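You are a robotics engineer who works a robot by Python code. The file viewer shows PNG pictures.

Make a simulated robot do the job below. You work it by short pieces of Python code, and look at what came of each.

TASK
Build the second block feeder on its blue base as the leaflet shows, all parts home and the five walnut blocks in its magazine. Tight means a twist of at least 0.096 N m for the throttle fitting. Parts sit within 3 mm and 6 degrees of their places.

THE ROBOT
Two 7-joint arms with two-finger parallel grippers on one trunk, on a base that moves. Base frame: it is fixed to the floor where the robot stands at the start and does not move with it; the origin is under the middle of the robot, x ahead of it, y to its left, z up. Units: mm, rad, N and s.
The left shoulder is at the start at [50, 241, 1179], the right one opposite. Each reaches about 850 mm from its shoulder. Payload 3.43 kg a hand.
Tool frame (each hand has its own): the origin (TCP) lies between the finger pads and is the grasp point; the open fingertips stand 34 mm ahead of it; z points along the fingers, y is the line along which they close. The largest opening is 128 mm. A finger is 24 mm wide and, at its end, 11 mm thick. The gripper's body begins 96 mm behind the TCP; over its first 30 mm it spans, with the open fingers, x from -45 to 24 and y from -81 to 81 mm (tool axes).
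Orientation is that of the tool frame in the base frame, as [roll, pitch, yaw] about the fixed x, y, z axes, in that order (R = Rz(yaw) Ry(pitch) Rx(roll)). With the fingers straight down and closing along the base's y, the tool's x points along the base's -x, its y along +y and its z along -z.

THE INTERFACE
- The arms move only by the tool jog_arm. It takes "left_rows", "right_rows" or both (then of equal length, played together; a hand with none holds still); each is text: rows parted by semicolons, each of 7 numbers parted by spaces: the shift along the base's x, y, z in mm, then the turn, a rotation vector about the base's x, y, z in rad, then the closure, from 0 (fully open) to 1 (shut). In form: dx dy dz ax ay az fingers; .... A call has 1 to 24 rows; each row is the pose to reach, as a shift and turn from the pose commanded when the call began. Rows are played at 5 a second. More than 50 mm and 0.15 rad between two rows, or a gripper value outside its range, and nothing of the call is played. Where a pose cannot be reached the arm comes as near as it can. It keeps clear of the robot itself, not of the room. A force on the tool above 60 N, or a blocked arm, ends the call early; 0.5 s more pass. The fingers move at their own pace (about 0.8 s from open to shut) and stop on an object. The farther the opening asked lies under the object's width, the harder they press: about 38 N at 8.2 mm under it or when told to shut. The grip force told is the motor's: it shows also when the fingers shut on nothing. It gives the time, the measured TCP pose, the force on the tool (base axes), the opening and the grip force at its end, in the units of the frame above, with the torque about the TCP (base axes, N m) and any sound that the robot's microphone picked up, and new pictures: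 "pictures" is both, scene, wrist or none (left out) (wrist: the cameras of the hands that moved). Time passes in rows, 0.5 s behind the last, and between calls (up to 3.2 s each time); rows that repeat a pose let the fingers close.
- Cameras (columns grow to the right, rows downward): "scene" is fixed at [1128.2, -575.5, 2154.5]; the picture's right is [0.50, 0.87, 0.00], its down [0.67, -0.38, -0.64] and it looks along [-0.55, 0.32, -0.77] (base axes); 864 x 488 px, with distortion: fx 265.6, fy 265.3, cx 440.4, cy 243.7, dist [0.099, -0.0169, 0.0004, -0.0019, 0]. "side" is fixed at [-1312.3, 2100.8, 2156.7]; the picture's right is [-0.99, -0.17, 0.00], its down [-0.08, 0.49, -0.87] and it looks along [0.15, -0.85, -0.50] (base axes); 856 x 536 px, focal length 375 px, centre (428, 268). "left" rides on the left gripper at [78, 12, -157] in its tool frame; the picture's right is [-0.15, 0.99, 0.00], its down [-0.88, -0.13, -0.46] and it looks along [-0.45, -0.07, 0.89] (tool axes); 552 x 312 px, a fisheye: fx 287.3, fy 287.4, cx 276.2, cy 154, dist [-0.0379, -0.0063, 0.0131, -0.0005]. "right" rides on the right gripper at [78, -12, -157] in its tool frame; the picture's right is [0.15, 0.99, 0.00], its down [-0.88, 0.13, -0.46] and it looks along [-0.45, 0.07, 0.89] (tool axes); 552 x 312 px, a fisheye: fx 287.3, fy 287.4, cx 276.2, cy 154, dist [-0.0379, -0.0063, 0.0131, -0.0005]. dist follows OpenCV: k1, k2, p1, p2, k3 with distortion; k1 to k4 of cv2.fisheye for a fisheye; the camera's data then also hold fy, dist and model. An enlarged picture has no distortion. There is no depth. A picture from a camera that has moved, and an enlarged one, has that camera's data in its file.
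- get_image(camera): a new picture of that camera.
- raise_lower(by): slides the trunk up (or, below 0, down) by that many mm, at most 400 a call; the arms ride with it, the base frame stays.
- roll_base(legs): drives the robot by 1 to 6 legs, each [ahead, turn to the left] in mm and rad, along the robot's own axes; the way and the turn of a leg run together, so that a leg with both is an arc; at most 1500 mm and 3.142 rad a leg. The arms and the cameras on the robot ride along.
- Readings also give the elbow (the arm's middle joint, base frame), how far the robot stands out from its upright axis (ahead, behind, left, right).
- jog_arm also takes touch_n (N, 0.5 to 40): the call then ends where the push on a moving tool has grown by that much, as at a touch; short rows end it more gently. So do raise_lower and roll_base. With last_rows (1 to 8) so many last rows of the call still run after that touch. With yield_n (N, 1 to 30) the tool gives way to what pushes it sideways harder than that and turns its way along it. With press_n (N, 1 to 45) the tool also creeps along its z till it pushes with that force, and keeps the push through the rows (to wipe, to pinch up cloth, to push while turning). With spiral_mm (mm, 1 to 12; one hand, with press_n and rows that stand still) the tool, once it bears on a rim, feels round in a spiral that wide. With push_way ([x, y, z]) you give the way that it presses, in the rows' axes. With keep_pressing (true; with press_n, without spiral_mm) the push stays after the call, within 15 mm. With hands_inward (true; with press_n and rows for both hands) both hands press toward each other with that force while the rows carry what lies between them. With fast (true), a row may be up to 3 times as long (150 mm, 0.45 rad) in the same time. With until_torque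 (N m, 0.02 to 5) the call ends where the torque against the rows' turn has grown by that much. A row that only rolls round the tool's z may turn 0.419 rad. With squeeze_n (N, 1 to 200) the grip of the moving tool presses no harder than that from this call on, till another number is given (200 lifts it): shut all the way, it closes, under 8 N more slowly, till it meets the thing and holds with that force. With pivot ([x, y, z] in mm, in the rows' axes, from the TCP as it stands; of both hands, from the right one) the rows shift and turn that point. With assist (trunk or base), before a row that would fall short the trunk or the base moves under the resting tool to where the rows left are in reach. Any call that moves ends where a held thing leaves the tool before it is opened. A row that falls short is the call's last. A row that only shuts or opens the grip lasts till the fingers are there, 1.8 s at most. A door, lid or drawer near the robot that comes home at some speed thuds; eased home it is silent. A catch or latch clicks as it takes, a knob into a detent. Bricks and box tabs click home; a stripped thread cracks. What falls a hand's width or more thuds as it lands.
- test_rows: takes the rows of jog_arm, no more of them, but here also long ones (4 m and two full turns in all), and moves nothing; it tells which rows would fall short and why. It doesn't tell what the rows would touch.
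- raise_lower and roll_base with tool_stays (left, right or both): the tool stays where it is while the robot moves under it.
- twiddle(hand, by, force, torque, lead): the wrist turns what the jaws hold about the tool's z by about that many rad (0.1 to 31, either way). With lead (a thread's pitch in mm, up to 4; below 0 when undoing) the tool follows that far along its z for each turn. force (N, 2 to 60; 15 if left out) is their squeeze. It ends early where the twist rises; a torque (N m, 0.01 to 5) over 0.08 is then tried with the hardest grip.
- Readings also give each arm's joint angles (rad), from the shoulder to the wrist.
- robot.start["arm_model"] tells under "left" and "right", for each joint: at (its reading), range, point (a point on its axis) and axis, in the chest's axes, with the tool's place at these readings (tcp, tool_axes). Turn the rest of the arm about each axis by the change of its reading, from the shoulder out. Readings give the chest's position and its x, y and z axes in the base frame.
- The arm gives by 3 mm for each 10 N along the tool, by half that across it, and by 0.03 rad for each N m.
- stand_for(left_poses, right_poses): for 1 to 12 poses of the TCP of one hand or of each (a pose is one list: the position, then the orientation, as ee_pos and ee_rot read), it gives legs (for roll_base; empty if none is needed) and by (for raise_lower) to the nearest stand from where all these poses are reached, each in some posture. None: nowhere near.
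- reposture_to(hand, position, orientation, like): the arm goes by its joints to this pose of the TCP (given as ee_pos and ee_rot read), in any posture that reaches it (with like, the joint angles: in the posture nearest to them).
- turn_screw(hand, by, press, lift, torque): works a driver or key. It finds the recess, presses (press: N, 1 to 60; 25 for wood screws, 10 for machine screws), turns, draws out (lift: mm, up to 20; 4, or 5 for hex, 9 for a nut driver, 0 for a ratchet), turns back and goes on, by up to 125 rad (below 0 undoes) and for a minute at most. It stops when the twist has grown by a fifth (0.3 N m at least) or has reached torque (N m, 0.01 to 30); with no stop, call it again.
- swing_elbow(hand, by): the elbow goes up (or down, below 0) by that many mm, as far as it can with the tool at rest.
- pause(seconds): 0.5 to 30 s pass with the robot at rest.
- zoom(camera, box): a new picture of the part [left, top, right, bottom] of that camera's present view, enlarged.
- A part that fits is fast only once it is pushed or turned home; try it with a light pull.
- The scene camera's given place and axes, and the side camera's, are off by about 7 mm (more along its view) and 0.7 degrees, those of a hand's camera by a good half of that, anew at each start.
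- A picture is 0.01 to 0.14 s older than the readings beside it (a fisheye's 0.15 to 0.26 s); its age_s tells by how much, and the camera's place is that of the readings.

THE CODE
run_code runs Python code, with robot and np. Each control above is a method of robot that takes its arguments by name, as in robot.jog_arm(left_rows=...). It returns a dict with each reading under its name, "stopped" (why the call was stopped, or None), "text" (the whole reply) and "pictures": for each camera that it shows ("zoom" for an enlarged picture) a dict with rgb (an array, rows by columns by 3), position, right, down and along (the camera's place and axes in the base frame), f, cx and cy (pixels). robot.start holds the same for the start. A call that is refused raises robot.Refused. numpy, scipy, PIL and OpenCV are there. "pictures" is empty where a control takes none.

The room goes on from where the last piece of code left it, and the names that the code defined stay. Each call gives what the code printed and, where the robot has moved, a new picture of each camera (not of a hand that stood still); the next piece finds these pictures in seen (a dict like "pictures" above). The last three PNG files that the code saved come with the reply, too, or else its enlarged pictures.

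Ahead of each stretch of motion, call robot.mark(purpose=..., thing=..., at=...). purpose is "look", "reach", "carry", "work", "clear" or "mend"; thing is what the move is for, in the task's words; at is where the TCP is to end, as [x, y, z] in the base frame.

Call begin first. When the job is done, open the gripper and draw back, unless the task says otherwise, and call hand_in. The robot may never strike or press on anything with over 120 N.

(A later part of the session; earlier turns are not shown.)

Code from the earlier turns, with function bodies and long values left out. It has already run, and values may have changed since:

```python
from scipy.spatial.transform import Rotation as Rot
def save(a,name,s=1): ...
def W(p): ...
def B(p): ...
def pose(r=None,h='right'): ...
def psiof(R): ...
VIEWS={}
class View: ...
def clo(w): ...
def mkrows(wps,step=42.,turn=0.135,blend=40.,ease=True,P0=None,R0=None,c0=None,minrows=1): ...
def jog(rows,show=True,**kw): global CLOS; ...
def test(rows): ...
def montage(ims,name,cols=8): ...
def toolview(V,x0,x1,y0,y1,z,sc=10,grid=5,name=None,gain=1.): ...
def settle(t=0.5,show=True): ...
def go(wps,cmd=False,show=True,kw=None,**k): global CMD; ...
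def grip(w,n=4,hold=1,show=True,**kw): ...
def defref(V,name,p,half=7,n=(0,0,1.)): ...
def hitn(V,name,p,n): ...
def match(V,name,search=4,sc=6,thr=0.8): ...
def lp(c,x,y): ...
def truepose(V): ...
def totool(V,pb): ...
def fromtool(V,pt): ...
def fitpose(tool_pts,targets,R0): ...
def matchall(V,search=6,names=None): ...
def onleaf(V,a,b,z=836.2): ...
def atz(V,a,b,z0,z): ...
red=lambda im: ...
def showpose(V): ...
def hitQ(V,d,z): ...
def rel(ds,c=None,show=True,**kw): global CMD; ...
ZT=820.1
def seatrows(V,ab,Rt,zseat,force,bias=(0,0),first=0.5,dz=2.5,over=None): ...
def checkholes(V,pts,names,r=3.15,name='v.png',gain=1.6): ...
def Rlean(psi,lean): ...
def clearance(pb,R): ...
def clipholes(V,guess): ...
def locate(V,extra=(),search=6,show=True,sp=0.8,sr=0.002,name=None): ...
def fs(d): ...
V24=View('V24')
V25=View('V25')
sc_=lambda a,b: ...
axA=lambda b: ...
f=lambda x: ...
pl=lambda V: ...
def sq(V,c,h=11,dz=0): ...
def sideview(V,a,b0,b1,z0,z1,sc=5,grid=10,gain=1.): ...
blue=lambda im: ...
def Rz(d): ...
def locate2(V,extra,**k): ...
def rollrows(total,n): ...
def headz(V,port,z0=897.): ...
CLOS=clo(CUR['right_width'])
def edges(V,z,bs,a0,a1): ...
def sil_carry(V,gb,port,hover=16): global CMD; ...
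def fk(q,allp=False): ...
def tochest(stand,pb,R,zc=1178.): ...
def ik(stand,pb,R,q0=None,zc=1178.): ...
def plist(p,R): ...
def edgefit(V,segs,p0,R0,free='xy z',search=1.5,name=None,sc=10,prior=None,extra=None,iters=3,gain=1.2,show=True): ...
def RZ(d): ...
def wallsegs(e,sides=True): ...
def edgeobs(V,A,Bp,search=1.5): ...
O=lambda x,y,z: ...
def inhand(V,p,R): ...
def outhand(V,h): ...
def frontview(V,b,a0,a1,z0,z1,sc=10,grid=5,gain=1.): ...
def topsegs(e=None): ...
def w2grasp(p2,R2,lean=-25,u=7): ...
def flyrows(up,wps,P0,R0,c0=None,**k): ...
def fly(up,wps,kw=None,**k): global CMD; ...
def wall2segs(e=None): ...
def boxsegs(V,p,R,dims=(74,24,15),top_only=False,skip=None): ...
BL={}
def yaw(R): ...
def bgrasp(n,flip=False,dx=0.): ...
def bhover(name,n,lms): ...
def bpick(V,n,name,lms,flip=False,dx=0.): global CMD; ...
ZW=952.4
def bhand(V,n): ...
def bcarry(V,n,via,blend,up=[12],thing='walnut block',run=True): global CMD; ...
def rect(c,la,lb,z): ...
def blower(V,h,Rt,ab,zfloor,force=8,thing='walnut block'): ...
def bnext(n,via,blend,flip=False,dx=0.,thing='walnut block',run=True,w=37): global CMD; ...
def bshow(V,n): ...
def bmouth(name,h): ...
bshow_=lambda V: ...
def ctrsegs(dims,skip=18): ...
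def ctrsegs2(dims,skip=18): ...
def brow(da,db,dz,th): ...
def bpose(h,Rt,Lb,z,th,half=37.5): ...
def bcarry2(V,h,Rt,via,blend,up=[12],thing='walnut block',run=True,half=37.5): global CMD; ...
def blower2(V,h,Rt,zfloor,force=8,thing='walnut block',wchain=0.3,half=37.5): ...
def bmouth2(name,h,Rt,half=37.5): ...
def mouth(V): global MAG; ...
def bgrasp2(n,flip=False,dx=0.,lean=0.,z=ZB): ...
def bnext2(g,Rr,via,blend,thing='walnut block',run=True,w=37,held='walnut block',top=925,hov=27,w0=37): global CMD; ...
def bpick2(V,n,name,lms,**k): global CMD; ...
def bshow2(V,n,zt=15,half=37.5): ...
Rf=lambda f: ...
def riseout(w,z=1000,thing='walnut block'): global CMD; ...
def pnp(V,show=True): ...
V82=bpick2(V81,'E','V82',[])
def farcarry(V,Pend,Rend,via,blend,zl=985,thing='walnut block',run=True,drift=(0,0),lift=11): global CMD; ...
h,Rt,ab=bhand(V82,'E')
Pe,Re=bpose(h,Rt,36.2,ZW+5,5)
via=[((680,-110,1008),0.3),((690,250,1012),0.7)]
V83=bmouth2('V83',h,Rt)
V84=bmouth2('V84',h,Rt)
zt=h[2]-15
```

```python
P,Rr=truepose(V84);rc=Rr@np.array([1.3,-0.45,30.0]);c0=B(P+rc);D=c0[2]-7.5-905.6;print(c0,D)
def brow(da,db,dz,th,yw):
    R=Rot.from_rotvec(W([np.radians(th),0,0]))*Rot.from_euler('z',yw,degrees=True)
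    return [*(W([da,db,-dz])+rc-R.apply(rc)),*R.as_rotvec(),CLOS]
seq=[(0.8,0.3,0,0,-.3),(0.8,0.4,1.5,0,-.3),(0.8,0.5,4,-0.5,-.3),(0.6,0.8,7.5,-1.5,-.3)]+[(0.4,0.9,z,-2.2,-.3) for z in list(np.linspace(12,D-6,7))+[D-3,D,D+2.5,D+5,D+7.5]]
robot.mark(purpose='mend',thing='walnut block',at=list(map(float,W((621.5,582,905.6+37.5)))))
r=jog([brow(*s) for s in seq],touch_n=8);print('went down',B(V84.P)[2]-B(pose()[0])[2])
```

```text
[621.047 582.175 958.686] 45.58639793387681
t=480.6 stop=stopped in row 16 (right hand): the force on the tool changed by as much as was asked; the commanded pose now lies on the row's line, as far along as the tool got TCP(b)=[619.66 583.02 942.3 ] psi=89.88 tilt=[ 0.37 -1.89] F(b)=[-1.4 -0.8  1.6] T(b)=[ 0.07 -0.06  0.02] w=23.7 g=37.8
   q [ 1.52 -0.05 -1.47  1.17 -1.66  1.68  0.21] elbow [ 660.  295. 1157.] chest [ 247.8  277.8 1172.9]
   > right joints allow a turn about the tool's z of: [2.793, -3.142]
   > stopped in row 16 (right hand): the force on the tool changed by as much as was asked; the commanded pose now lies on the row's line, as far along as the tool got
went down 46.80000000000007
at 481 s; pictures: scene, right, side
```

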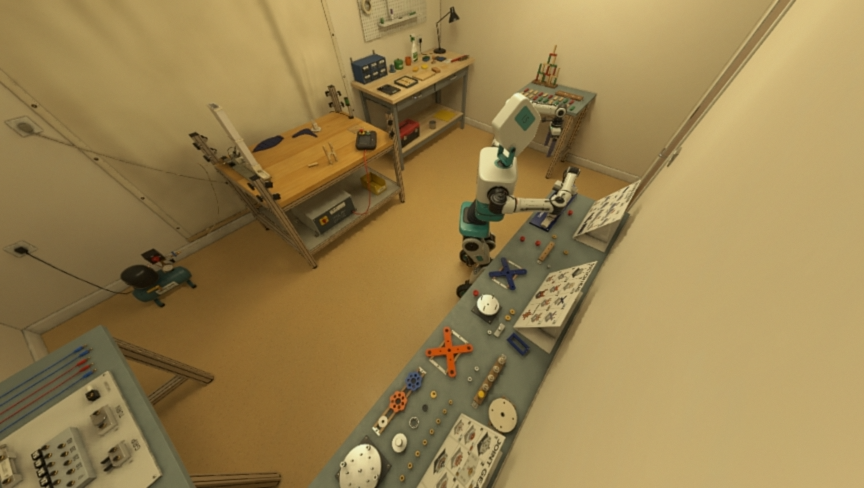

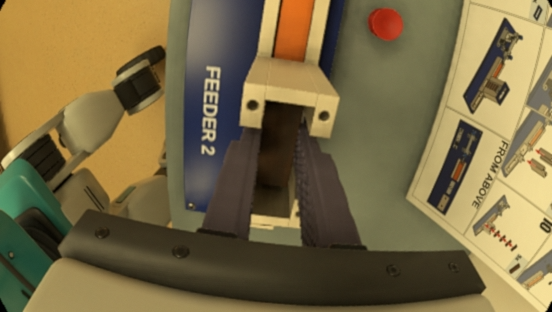

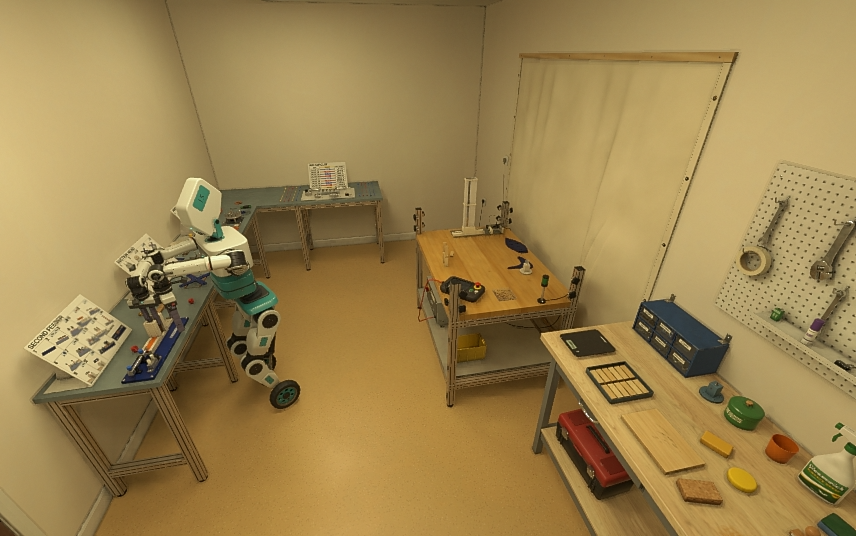

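```python
p=np.array([757.5,-343,ZT])
def folsegs(V,p,R,dims,skip=12):
    f=boxsegs(V,p,R,dims,skip=skip);return f
pp,R,e,im=edgefit(V25,folsegs(V25,p,RZ(90),(73,23,12)),p,RZ(90),[0,1,5,6,7,8],extra=[73,23,12],search=2.5,name='',sc=8,gain=0.8);save(im,'a.png');BL['F']=(pp,R)
V25.top(735,785,-390,-295,832,10,10,name='a2.png',gain=0.7)
V24.top(735,785,-390,-295,832,10,10,name='a3.png',gain=1.1)
g,Rr=bgrasp2('F');print(g)
CMD=pose();p=B(CMD[0]);P1=CMD[0]+[0,0,1000-p[2]]
wps=[((690,200,1000),Rr,36),((g[0]-3,g[1]+25,990),Rr,36),(g+[0,0,33],Rr,36)]
rows=mkrows(wps,P0=P1,R0=CMD[1],c0=clo(37),blend=[150,40],step=49.3);print(len(rows),np.round(B(rows[:,:3]+P1))[-8:])
t=np.r_[rows,rows[-1:]-[0,0,33,0,0,0,0]];t[:,2]+=1000-p[2];test(t);print(clearance(g,Rr))
```

```text
V25 fit [ 756.89 -341.54  820.1 ] rpy [ 0.    0.   89.29] extra [72.3  22.22 12.92] n 76 med 0.03 in 0.89
[ 757.39  -341.549  857.3  ]
22 [[ 729. -112.  994.]
 [ 735. -160.  993.]
 [ 741. -208.  992.]
 [ 747. -256.  991.]
 [ 753. -303.  984.]
 [ 756. -328.  945.]
 [ 757. -337.  908.]
 [ 757. -342.  890.]]
23 every row is in reach
(713.1, 173.3)
at 481 s; pictures: scene, side, a.png, a2.png, a3.png
```

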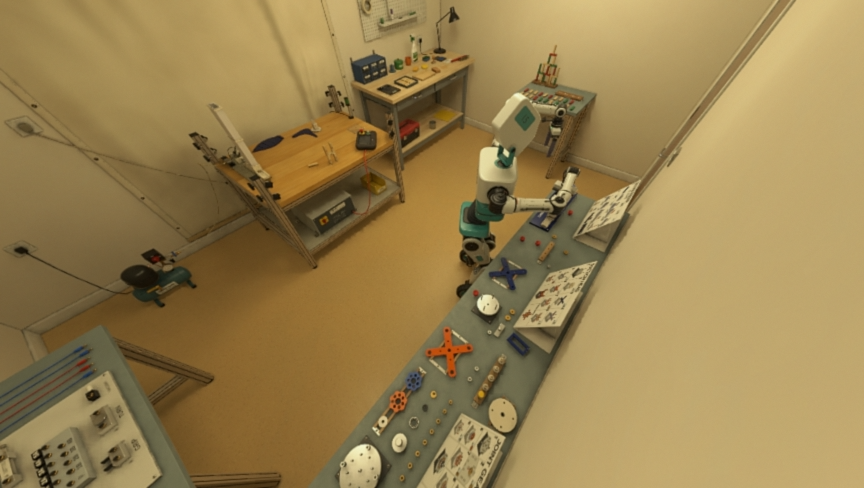

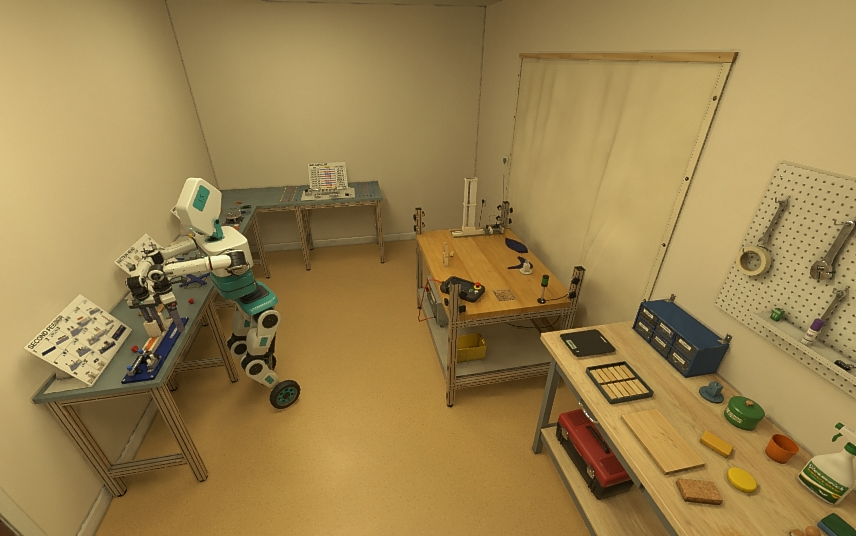

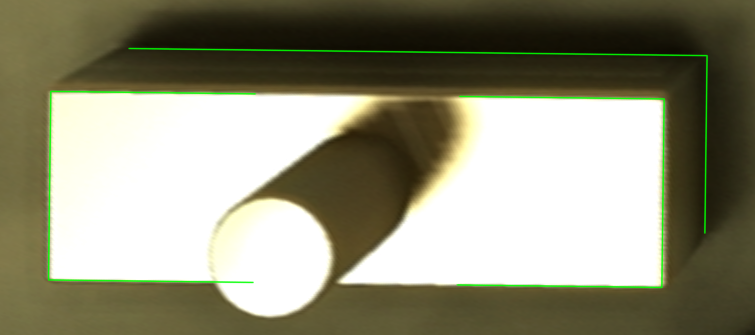

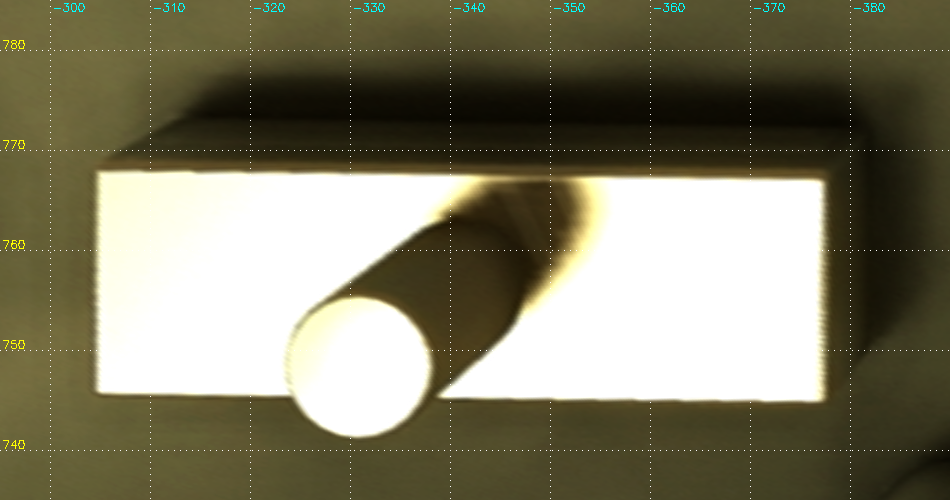

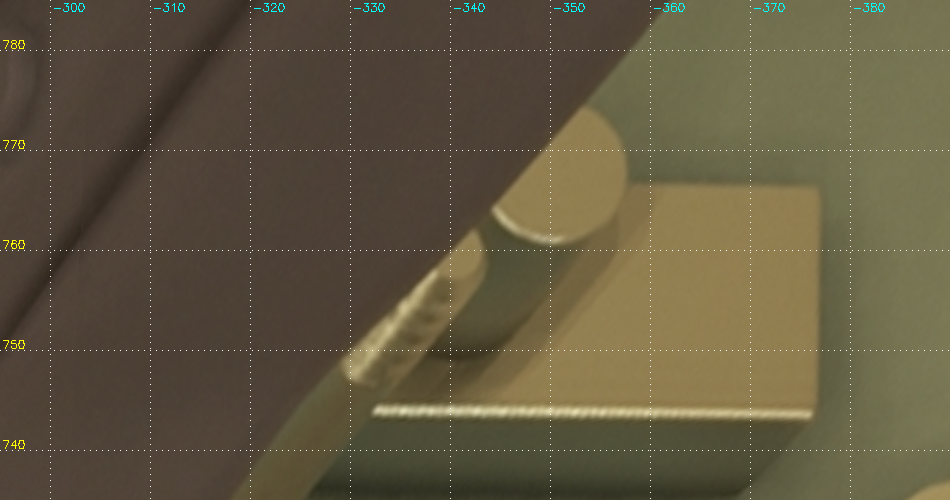

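```python
r=riseout(37)
robot.mark(purpose='reach',thing='follower',at=list(map(float,W(g))))
r=go(wps,cmd=True,blend=[150,40],step=49.3)
settle()
V85=View('V85');locate(V85,[],name=None);showpose(V85)
FD=(72.6,22.6,12.)
p,R=BL['F'];p,R,_=edgefit(V85,boxsegs(V85,p,R,FD,skip=10),p,R,[0,1,5],search=3,name='a.png',sc=8);BL['F']=(p,R)
V85.top(680,930,-440,-250,833,4.5,10,name='a2.png',gain=1.2)
```

```text
t=482.4 stop=None TCP(b)=[ 619.52  582.65 1000.1 ] psi=89.88 tilt=[ 0.26 -1.89] F(b)=[-0.9  0.1  0.3] T(b)=[0.01 0.01 0.02] w=37.0 g=0.0
   q [ 1.61 -0.05 -1.41  1.16 -1.59  1.76  0.21] elbow [ 659.  295. 1191.] chest [ 247.9  278.  1173. ]
   > right joints allow a turn about the tool's z of: [2.793, -3.142]
t=487.4 stop=None TCP(b)=[ 757.15 -340.56  890.4 ] psi=89.54 tilt=[-0.15 -0.17] F(b)=[ 0.2  0.2 -1.1] T(b)=[0.   0.   0.01] w=37.0 g=0.1
   q [ 1.59  1.94 -1.75  0.97 -1.49  1.44 -1.98] elbow [ 494. -200. 1167.] chest [ 248.6  280.  1170.7]
   > right joints allow a turn about the tool's z of: [4.887, -0.873]
t=488.0 stop=None TCP(b)=[ 756.8  -339.79  892.6 ] psi=89.42 tilt=[-0.15 -0.28] F(b)=[ 0.   0.1 -0.4] T(b)=[ 0.03 -0.   -0.02] w=37.0 g=0.1
   q [ 1.59  1.95 -1.74  0.97 -1.5   1.44 -1.98] elbow [ 494. -200. 1167.] chest [ 248.6  280.  1170.3]
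V85 true [ 756.799 -339.787  892.6  ] psi 89.42 tilt [-0.151 -0.285] read [ 756.799 -339.787  892.6  ]
V85 fit [ 756.17 -341.5   820.1 ] rpy [ 0.    0.   89.38] extra [] n 50 med 0.34 in 0.38
at 488 s; pictures: scene, right, side, a.png, a2.png
```

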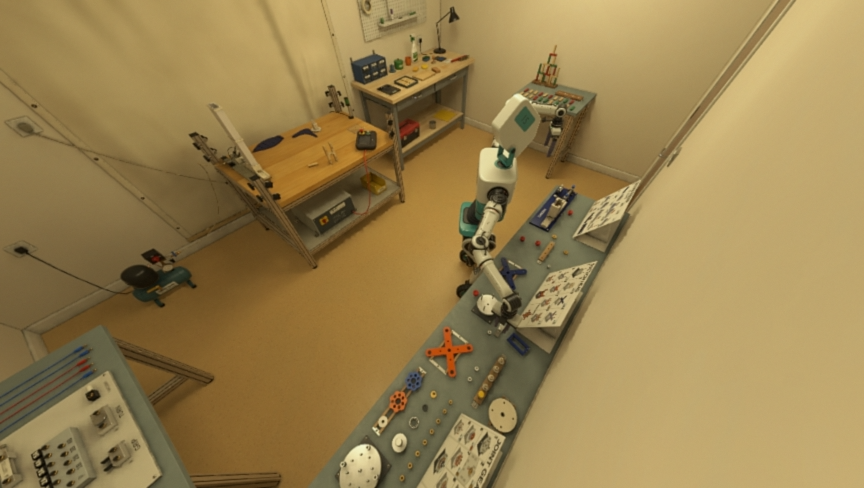

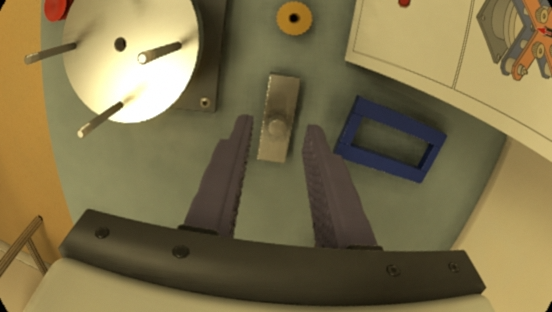

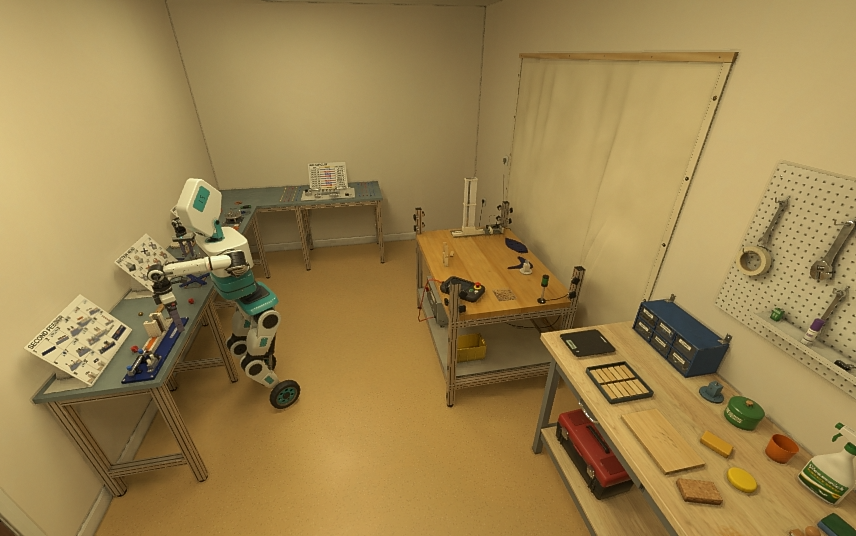

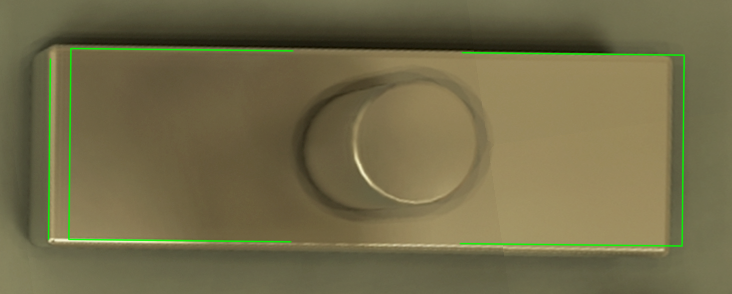

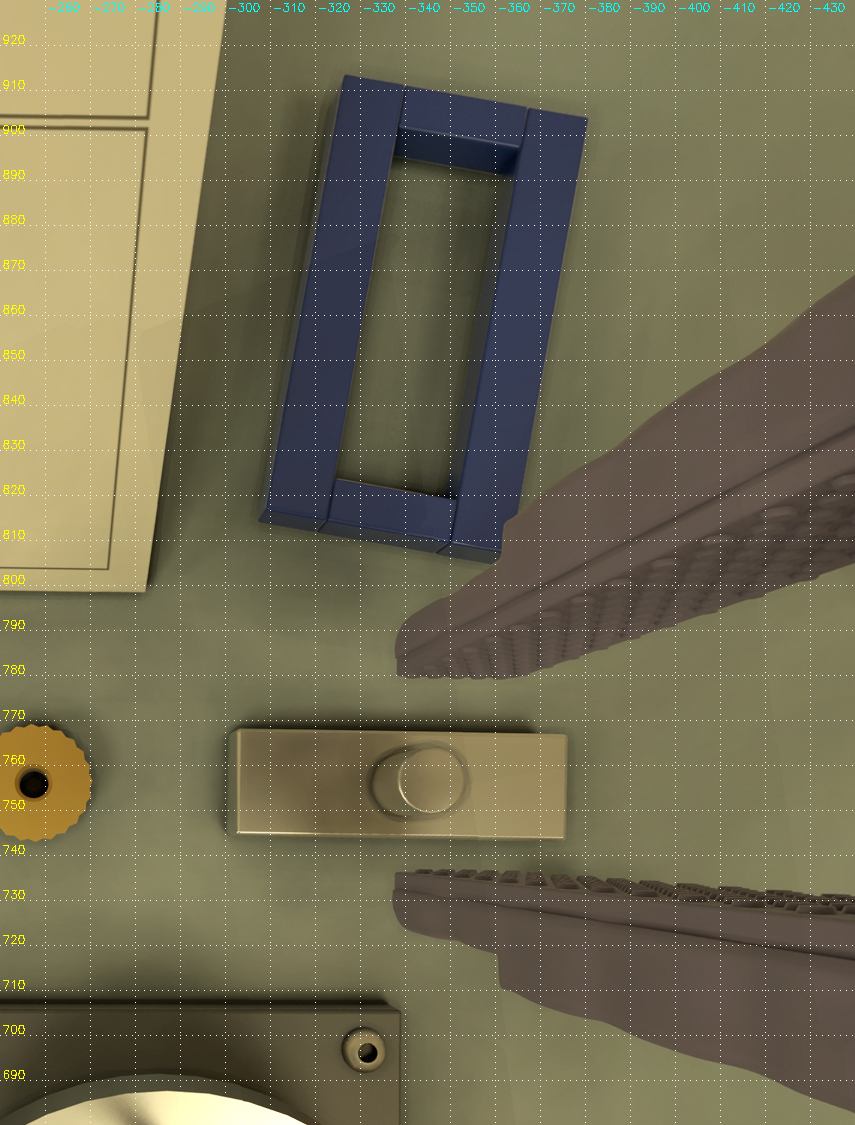

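```python
FD=(73.,23.,12.)
p=np.array([756.0,-339.4,ZT]);p,R,e=edgefit(V85,boxsegs(V85,p,R,FD,skip=10),p,R,[0,1,5,6,7,8],extra=FD,search=1.2,name='a3.png',sc=8);BL['F']=(p,R)
g,Rr=bgrasp2('F',z=857.3);CMD=truepose(V85)
r=go([(g,Rr,37)],cmd=True,step=12,kw=dict(touch_n=4))
if not r['stopped']:
    grip(12,n=2,hold=2)
    V86=View('V86');showpose(V86)
    p,R,e=edgefit(V86,boxsegs(V86,p,R,FD,skip=18),p,R,[0,1,5,6,7,8],extra=FD,search=1.8,name='a.png',sc=8,gain=1.3);BL['F']=(p,R)
    print('in hand',totool(V86,p),'yaw to tool %.2f'%(yaw(R)-psiof(truepose(V86)[1])))
    bshow2(V86,'F',zt=12,half=36.5)
```

```text
V85 fit [ 756.1  -339.88  820.1 ] rpy [ 0.    0.   89.03] extra [73.8  23.37 11.2 ] n 53 med 0.02 in 0.89
t=489.8 stop=None TCP(b)=[ 757.92 -341.07  855.9 ] psi=88.96 tilt=[0.02 0.06] F(b)=[-0.  -0.3 -0.2] T(b)=[ 0.02 -0.01  0.  ] w=37.0 g=0.1
   q [ 1.63  1.92 -1.91  0.92 -1.41  1.34 -2.  ] elbow [ 504. -195. 1158.] chest [ 248.6  279.8 1170.3]
   > right joints allow a turn about the tool's z of: [5.061, -0.873]
t=491.1 stop=None TCP(b)=[ 757.79 -341.12  856.  ] psi=88.96 tilt=[0.02 0.06] F(b)=[-0.7  0.3 -0.4] T(b)=[ 0.01 -0.01  0.02] w=23.5 g=37.8
   q [ 1.63  1.92 -1.91  0.92 -1.41  1.34 -2.  ] elbow [ 504. -195. 1158.] chest [ 248.6  280.  1170.3]
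   > right joints allow a turn about the tool's z of: [5.061, -0.873]
V86 true [ 757.789 -341.124  856.   ] psi 88.96 tilt [0.024 0.057] read [ 757.789 -341.124  856.   ]
V86 fit [ 758.57 -343.91  820.1 ] rpy [ 0.   0.  88.9] extra [77.9  24.44  0.03] n 48 med 0.05 in 0.88
in hand [-2.81   0.814 35.898] yaw to tool -0.07
at 491 s; pictures: scene, right, side, a3.png, a.png, a2.png
```

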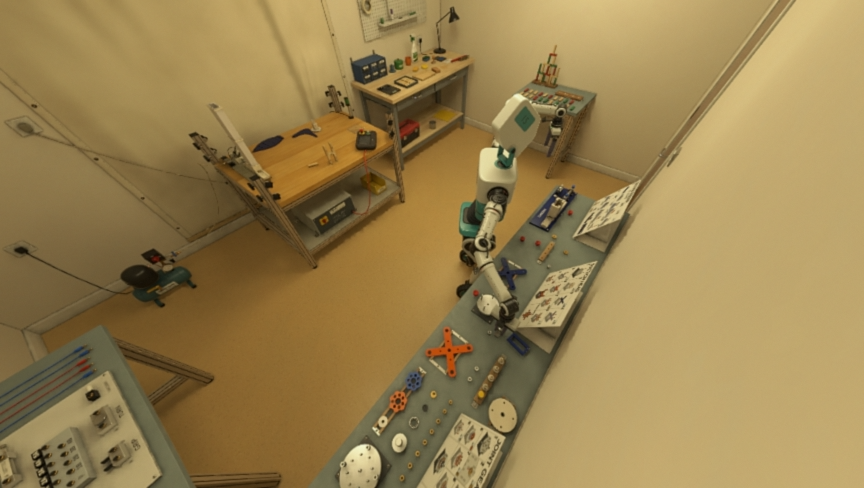

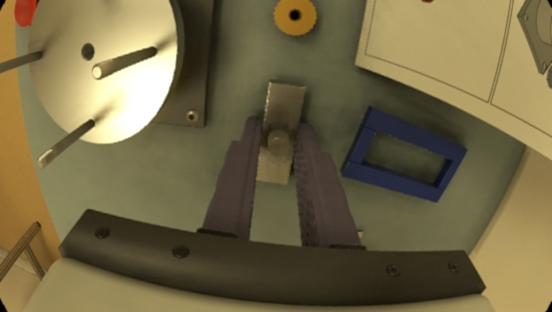

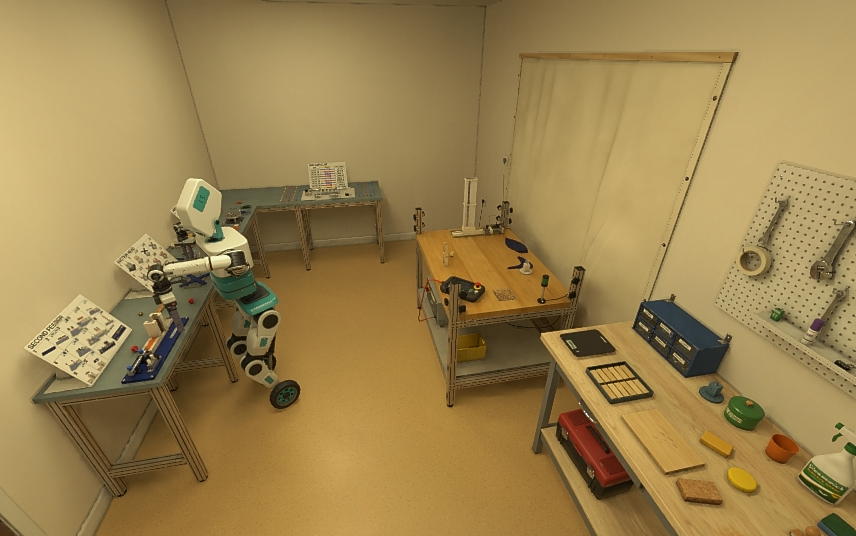

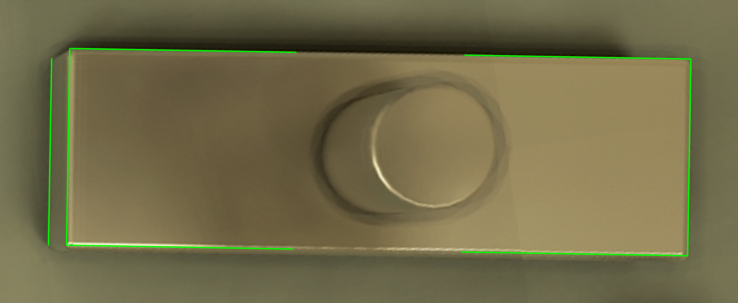

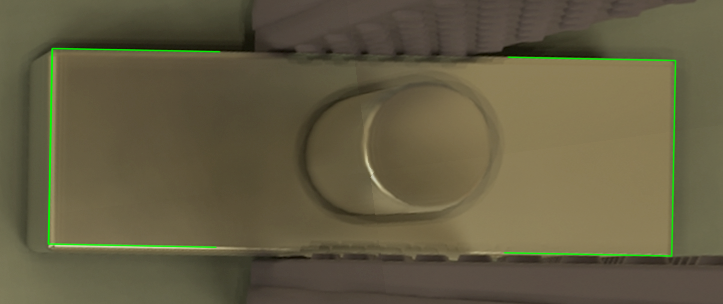

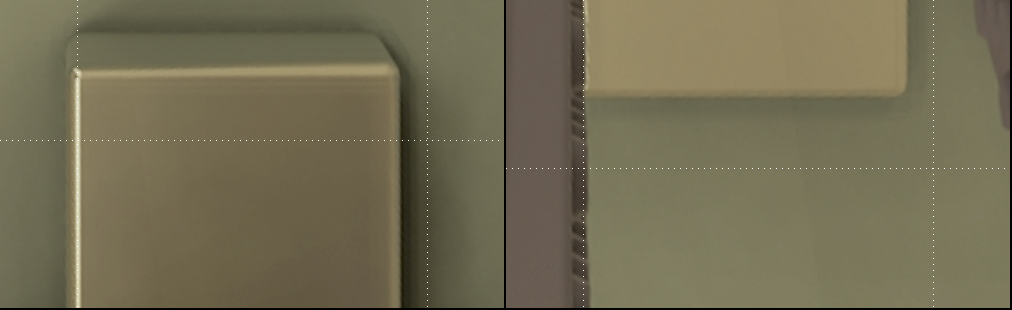

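```python
BL['F']=(BL['F'][0],RZ(88.96+0.1))
_,Rt,_=bhand(V86,'F');h=np.array([1.95,-0.5,36.4]);MAG=np.array([621.45,583.15])
Pe,Re=bpose(h,Rt,35.7,ZW+6,5,37.)
via=[((700,200,1012),0.55)]
farcarry(V86,Pe,Re,via,[170,8],run=False,drift=(0,6),zl=980)
```

```text
21 every row is in reach
[ 755. -312.  981.] 89 [0. 0.]
[ 750. -264.  984.] 89 [0. 0.]
[ 745. -217.  987.] 89 [0. 1.]
[ 740. -170.  990.] 89 [0. 1.]
[ 735. -123.  993.] 89 [0. 1.]
[730. -76. 995.] 89 [0. 1.]
[725. -29. 998.] 89 [0. 2.]
[ 720.   18. 1001.] 89 [0. 2.]
[ 714.   65. 1004.] 89 [0. 2.]
[ 709.  112. 1006.] 89 [0. 2.]
[ 702.  159. 1008.] 89 [0. 3.]
[ 695.  206. 1009.] 89 [0. 3.]
[ 687.  253. 1010.] 90 [0. 3.]
[ 679.  300. 1011.] 90 [0. 3.]
[ 670.  346. 1011.] 90 [0. 4.]
[ 660.  393. 1010.] 90 [0. 4.]
[ 651.  439. 1010.] 90 [0. 4.]
[ 641.  486. 1010.] 90 [0. 5.]
[ 632.  532. 1009.] 90 [0. 5.]
[ 624.  568. 1009.] 90 [0. 5.]
[622. 579. 998.] 90 [0. 5.]
at 491 s; pictures: scene, side
```

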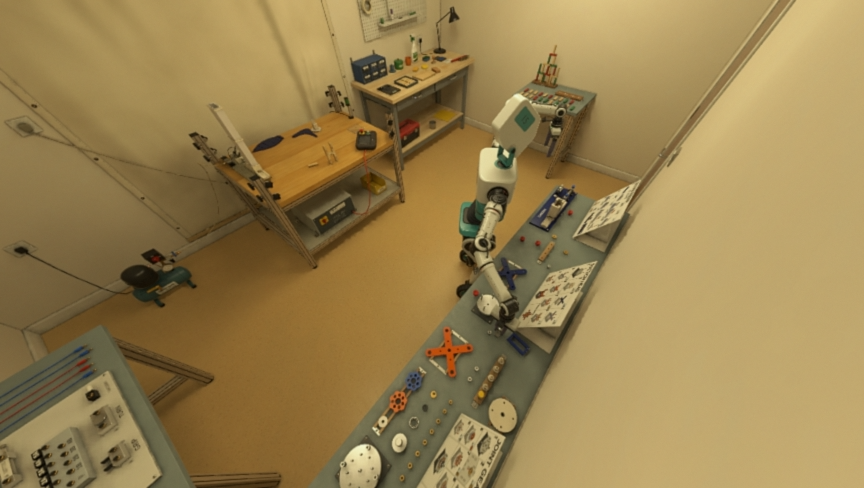

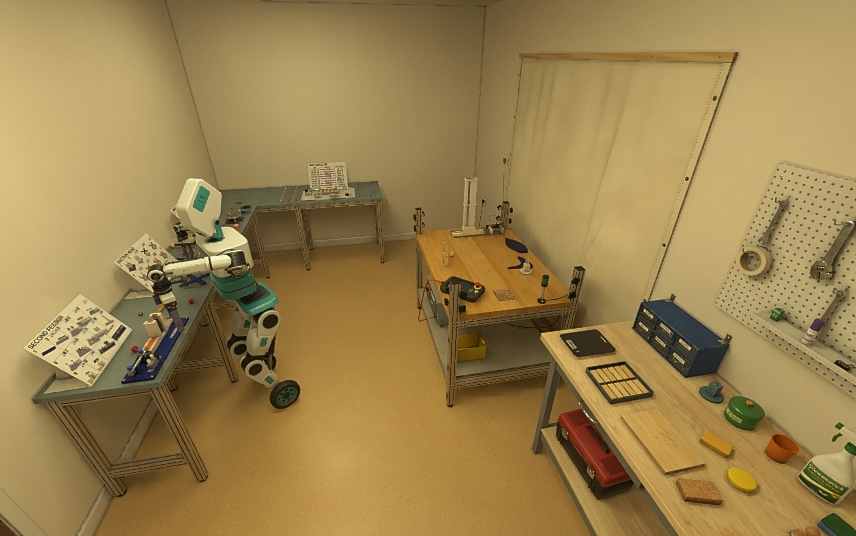

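```python
r=farcarry(V86,Pe,Re,via,[170,8],drift=(0,6),zl=980,thing='follower')
V87=bmouth2('V87',h,Rt,half=37.);mouth(V87)
zt=h[2]-12
montage([np.hstack([toolview(V,24,46,-18,18,zt,sc=14,grid=2,gain=1.2),toolview(V,-44,-22,-18,18,zt,sc=14,grid=2,gain=1.2)]) for V in(V86,V87)],'a2.png',1)
```

```text
t=492.4 stop=None TCP(b)=[ 757.68 -335.2   979.  ] psi=88.96 tilt=[-0.09  0.06] F(b)=[-0.7  0.3 -2.7] T(b)=[0.02 0.02 0.  ] w=23.5 g=37.5
   q [ 1.47  1.96 -1.38  0.99 -1.59  1.68 -1.96] elbow [ 492. -199. 1188.] chest [ 249.3  278.5 1171.9]
   > right joints allow a turn about the tool's z of: [4.887, -1.047]
t=497.1 stop=None TCP(b)=[622.03 581.38 994.5 ] psi=89.77 tilt=[0.34 4.81] F(b)=[-0.3  0.  -1.6] T(b)=[0.02 0.02 0.  ] w=23.5 g=38.1
   q [ 1.61  0.06 -1.45  1.33 -1.58  1.61  0.27] elbow [ 681.  268. 1192.] chest [ 248.3  279.6 1177.2]
   > right joints allow a turn about the tool's z of: [2.618, -3.142]
t=497.6 stop=None TCP(b)=[622.15 581.12 994.5 ] psi=89.82 tilt=[0.22 4.81] F(b)=[-0.1 -0.4 -3. ] T(b)=[-0.    0.02  0.02] w=23.5 g=38.3
   q [ 1.61  0.06 -1.45  1.33 -1.58  1.61  0.27] elbow [ 681.  268. 1192.] chest [ 248.2  279.7 1177.2]
  res {'tF': 0.06, 'tE': 0.03, 'tD': 0.03, 'tR': 0.03, 't2': 0.13, 'fa': 0.07, 'fb': 0.05, 'fc': 0.05, 'fd': 0.05, 'fe': 0.06, 'tFb': 0.08, 'fg': 0.06, 'fh': 0.07, 'fi': 0.02, 'cup3': 0.05}
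V87 true [621.91  580.966 994.268] psi 89.79 tilt [0.179 4.82 ] read [622.151 581.118 994.5  ]
V87 true [621.91  580.966 994.268] psi 89.79 tilt [0.179 4.82 ] read [622.151 581.118 994.5  ]
low edge [array([608.96, 549.13, 955.05]), array([633.96, 549.07, 955.12])] high edge [array([609.1 , 622.87, 961.2 ]), array([634.1 , 622.82, 961.27])]
V87 fit [620.94 617.47 952.4 ] rpy [  0.    0.  -90.2] extra [] n 45 med 0.05 in 0.69
mouth [620.959 583.436]
at 498 s; pictures: scene, right, side, a.png, a2.png
```

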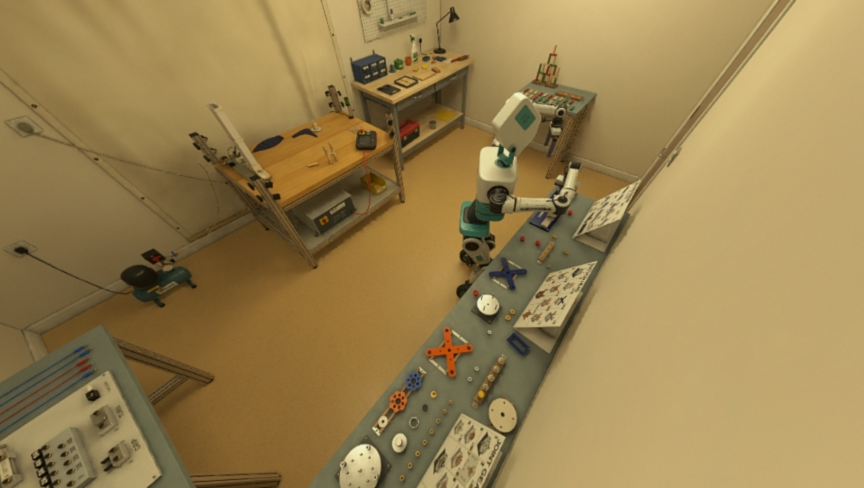

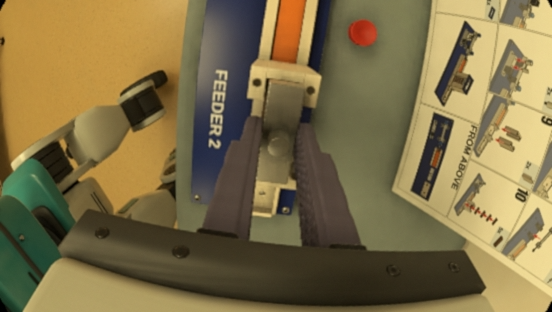

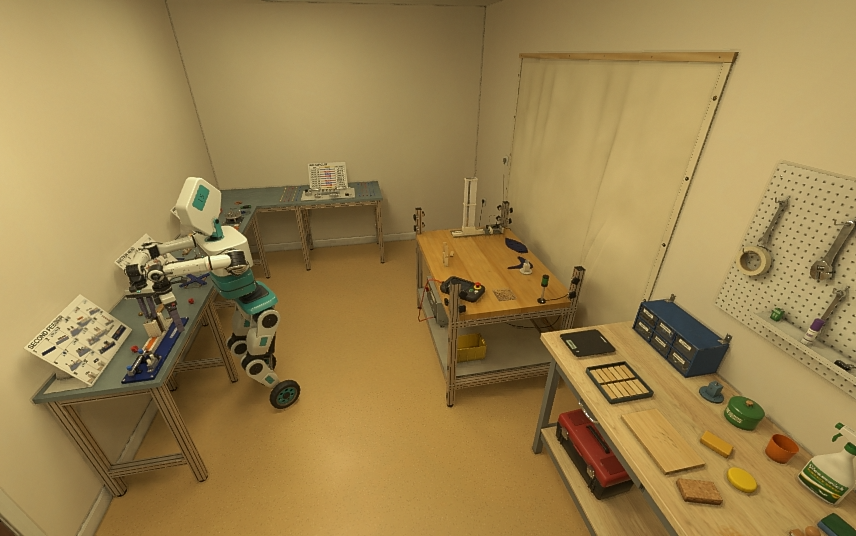

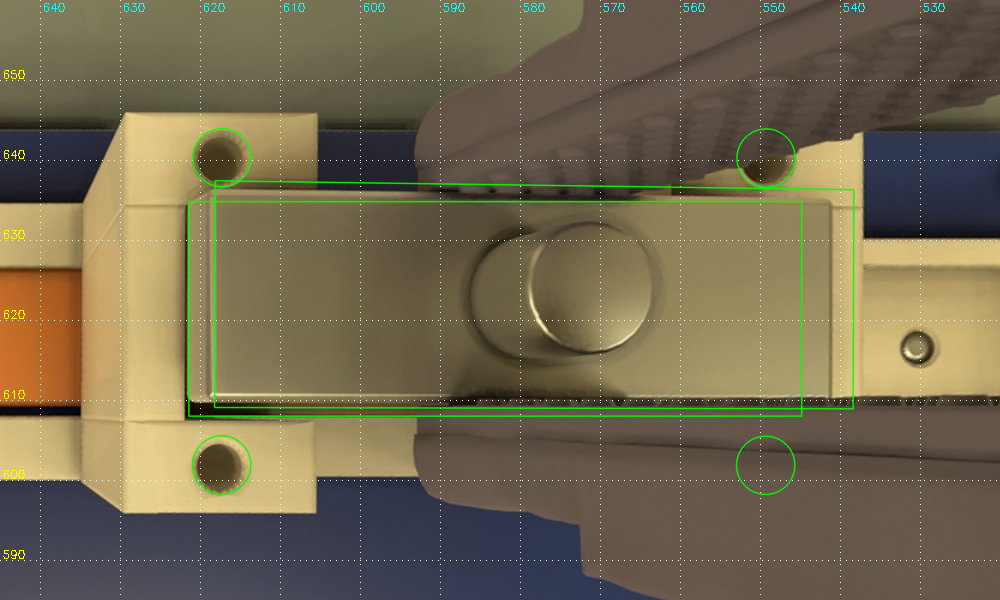

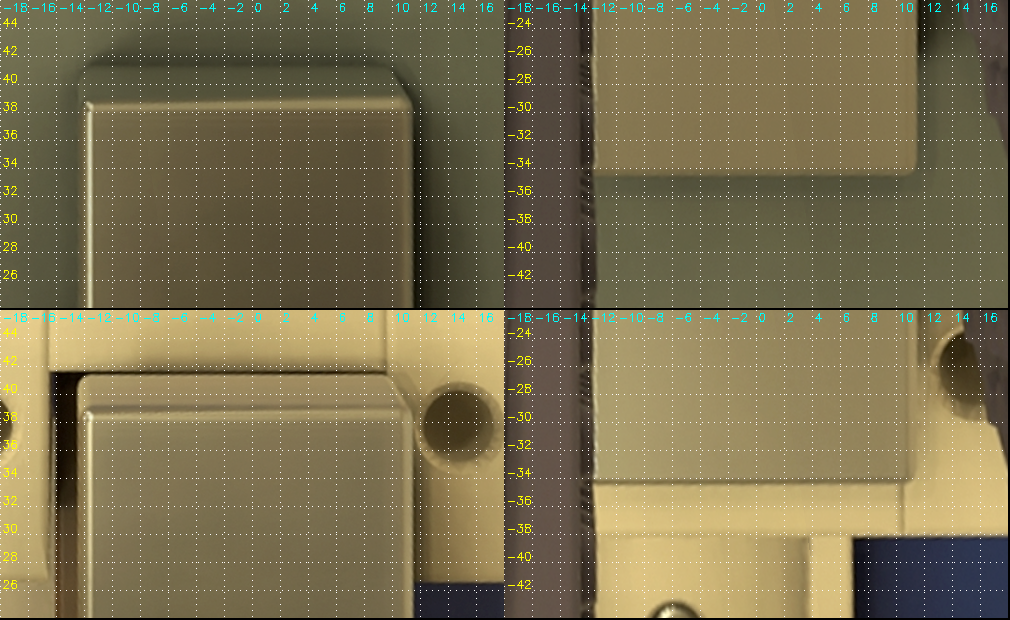

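```python
MAG=np.array([620.9,583.35])
r=blower2(V87,h,Rt,920.3,thing='follower',half=37.,wchain=0.2)
```

```text
hover error [-0.02  1.81 -3.44]
t=501.7 stop=stopped in row 17 (right hand): the force on the tool changed by as much as was asked; the commanded pose now lies on the row's line, as far along as the tool got TCP(b)=[621.57 580.16 957.8 ] psi=89.65 tilt=[-0.32  0.35] F(b)=[-0.6  0.2  2.5] T(b)=[-0.03  0.02  0.02] w=23.5 g=38.3
   q [ 1.57  0.   -1.51  1.24 -1.59  1.62  0.23] elbow [ 669.  283. 1180.] chest [ 248.   279.6 1177.1]
   > right joints allow a turn about the tool's z of: [2.793, -3.142]
   > stopped in row 17 (right hand): the force on the tool changed by as much as was asked; the commanded pose now lies on the row's line, as far along as the tool got
went down 36.7 of 37.6
at 502 s; pictures: scene, right, side
```

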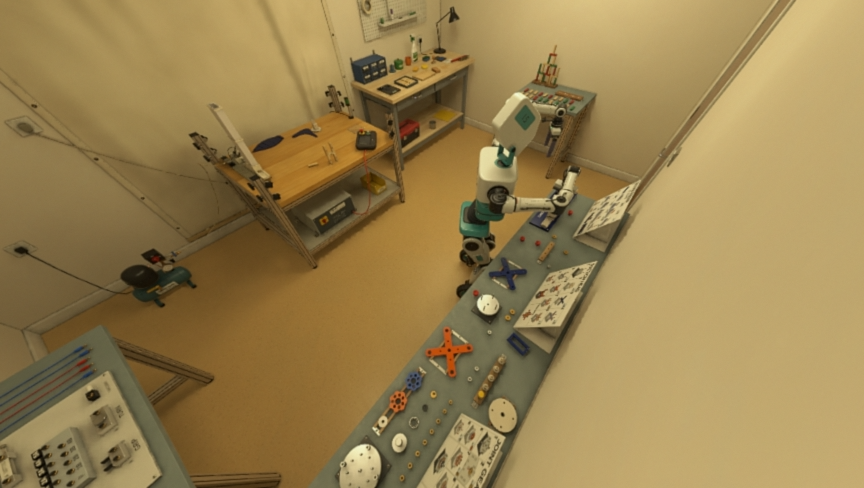

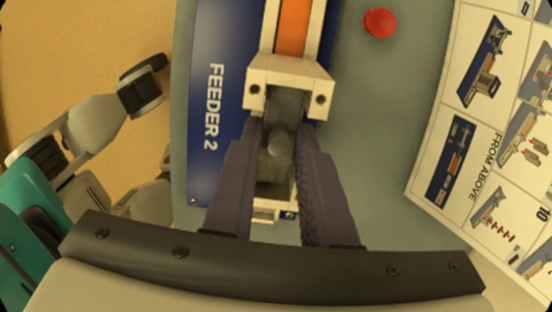

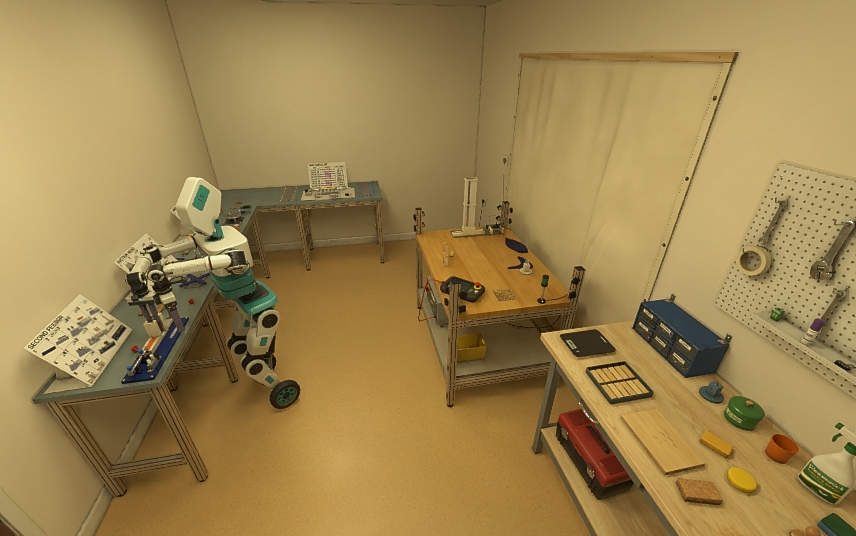

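```python
for k in('V25','V85','V86'): print(k,B(VIEWS[k].cam()['position']))
def frsegs(e):
    L,Wd,l,w=e[0]/2,e[1]/2,e[2]/2,e[3]/2;S=[]
    for s in(-1,1): S+=[((s*L,-Wd,0),(s*L,Wd,0)),((-L,s*Wd,0),(L,s*Wd,0)),((s*l,-w,0),(s*l,w,0)),((-l,s*w,0),(l,s*w,0))]
    return S
ims=[]
for V,z in((V25,835),(V85,835),(V86,835)):
    p=(858.5,-342.5,z) if V is V25 else (860,-342.5,z)
    pp,R,e,im=edgefit(V,frsegs,p,RZ(-10),[0,1,5,6,7,8,9],extra=[96,54,77,27],search=2.5,name='',sc=7,gain=1.8);ims.append(im)
montage(ims,'a.png')
V25.top(795,920,-395,-295,822,10,10,name='a2.png',gain=2)
V86.top(795,935,-400,-295,822,9,10,name='a3.png',gain=2)
```

```text
V25 [ 856.989 -466.383 1046.433]
V85 [ 744.846 -259.604 1046.458]
V86 [ 745.998 -261.765 1010.297]
V25 fit [ 858.05 -342.25  835.  ] rpy [ 0.    0.   -9.88] extra [97.02 54.13 78.93 27.77] n 170 med 0.03 in 0.90
V85 fit [ 859.37 -344.02  835.  ] rpy [  0.     0.   -10.17] extra [97.23 54.63 78.46 27.77] n 168 med 0.03 in 0.86
V86 fit [ 859.29 -343.17  835.  ] rpy [  0.     0.   -10.08] extra [96.93 54.48 78.2  27.99] n 170 med 0.06 in 0.95
at 502 s; pictures: a.png, a2.png, a3.png
```

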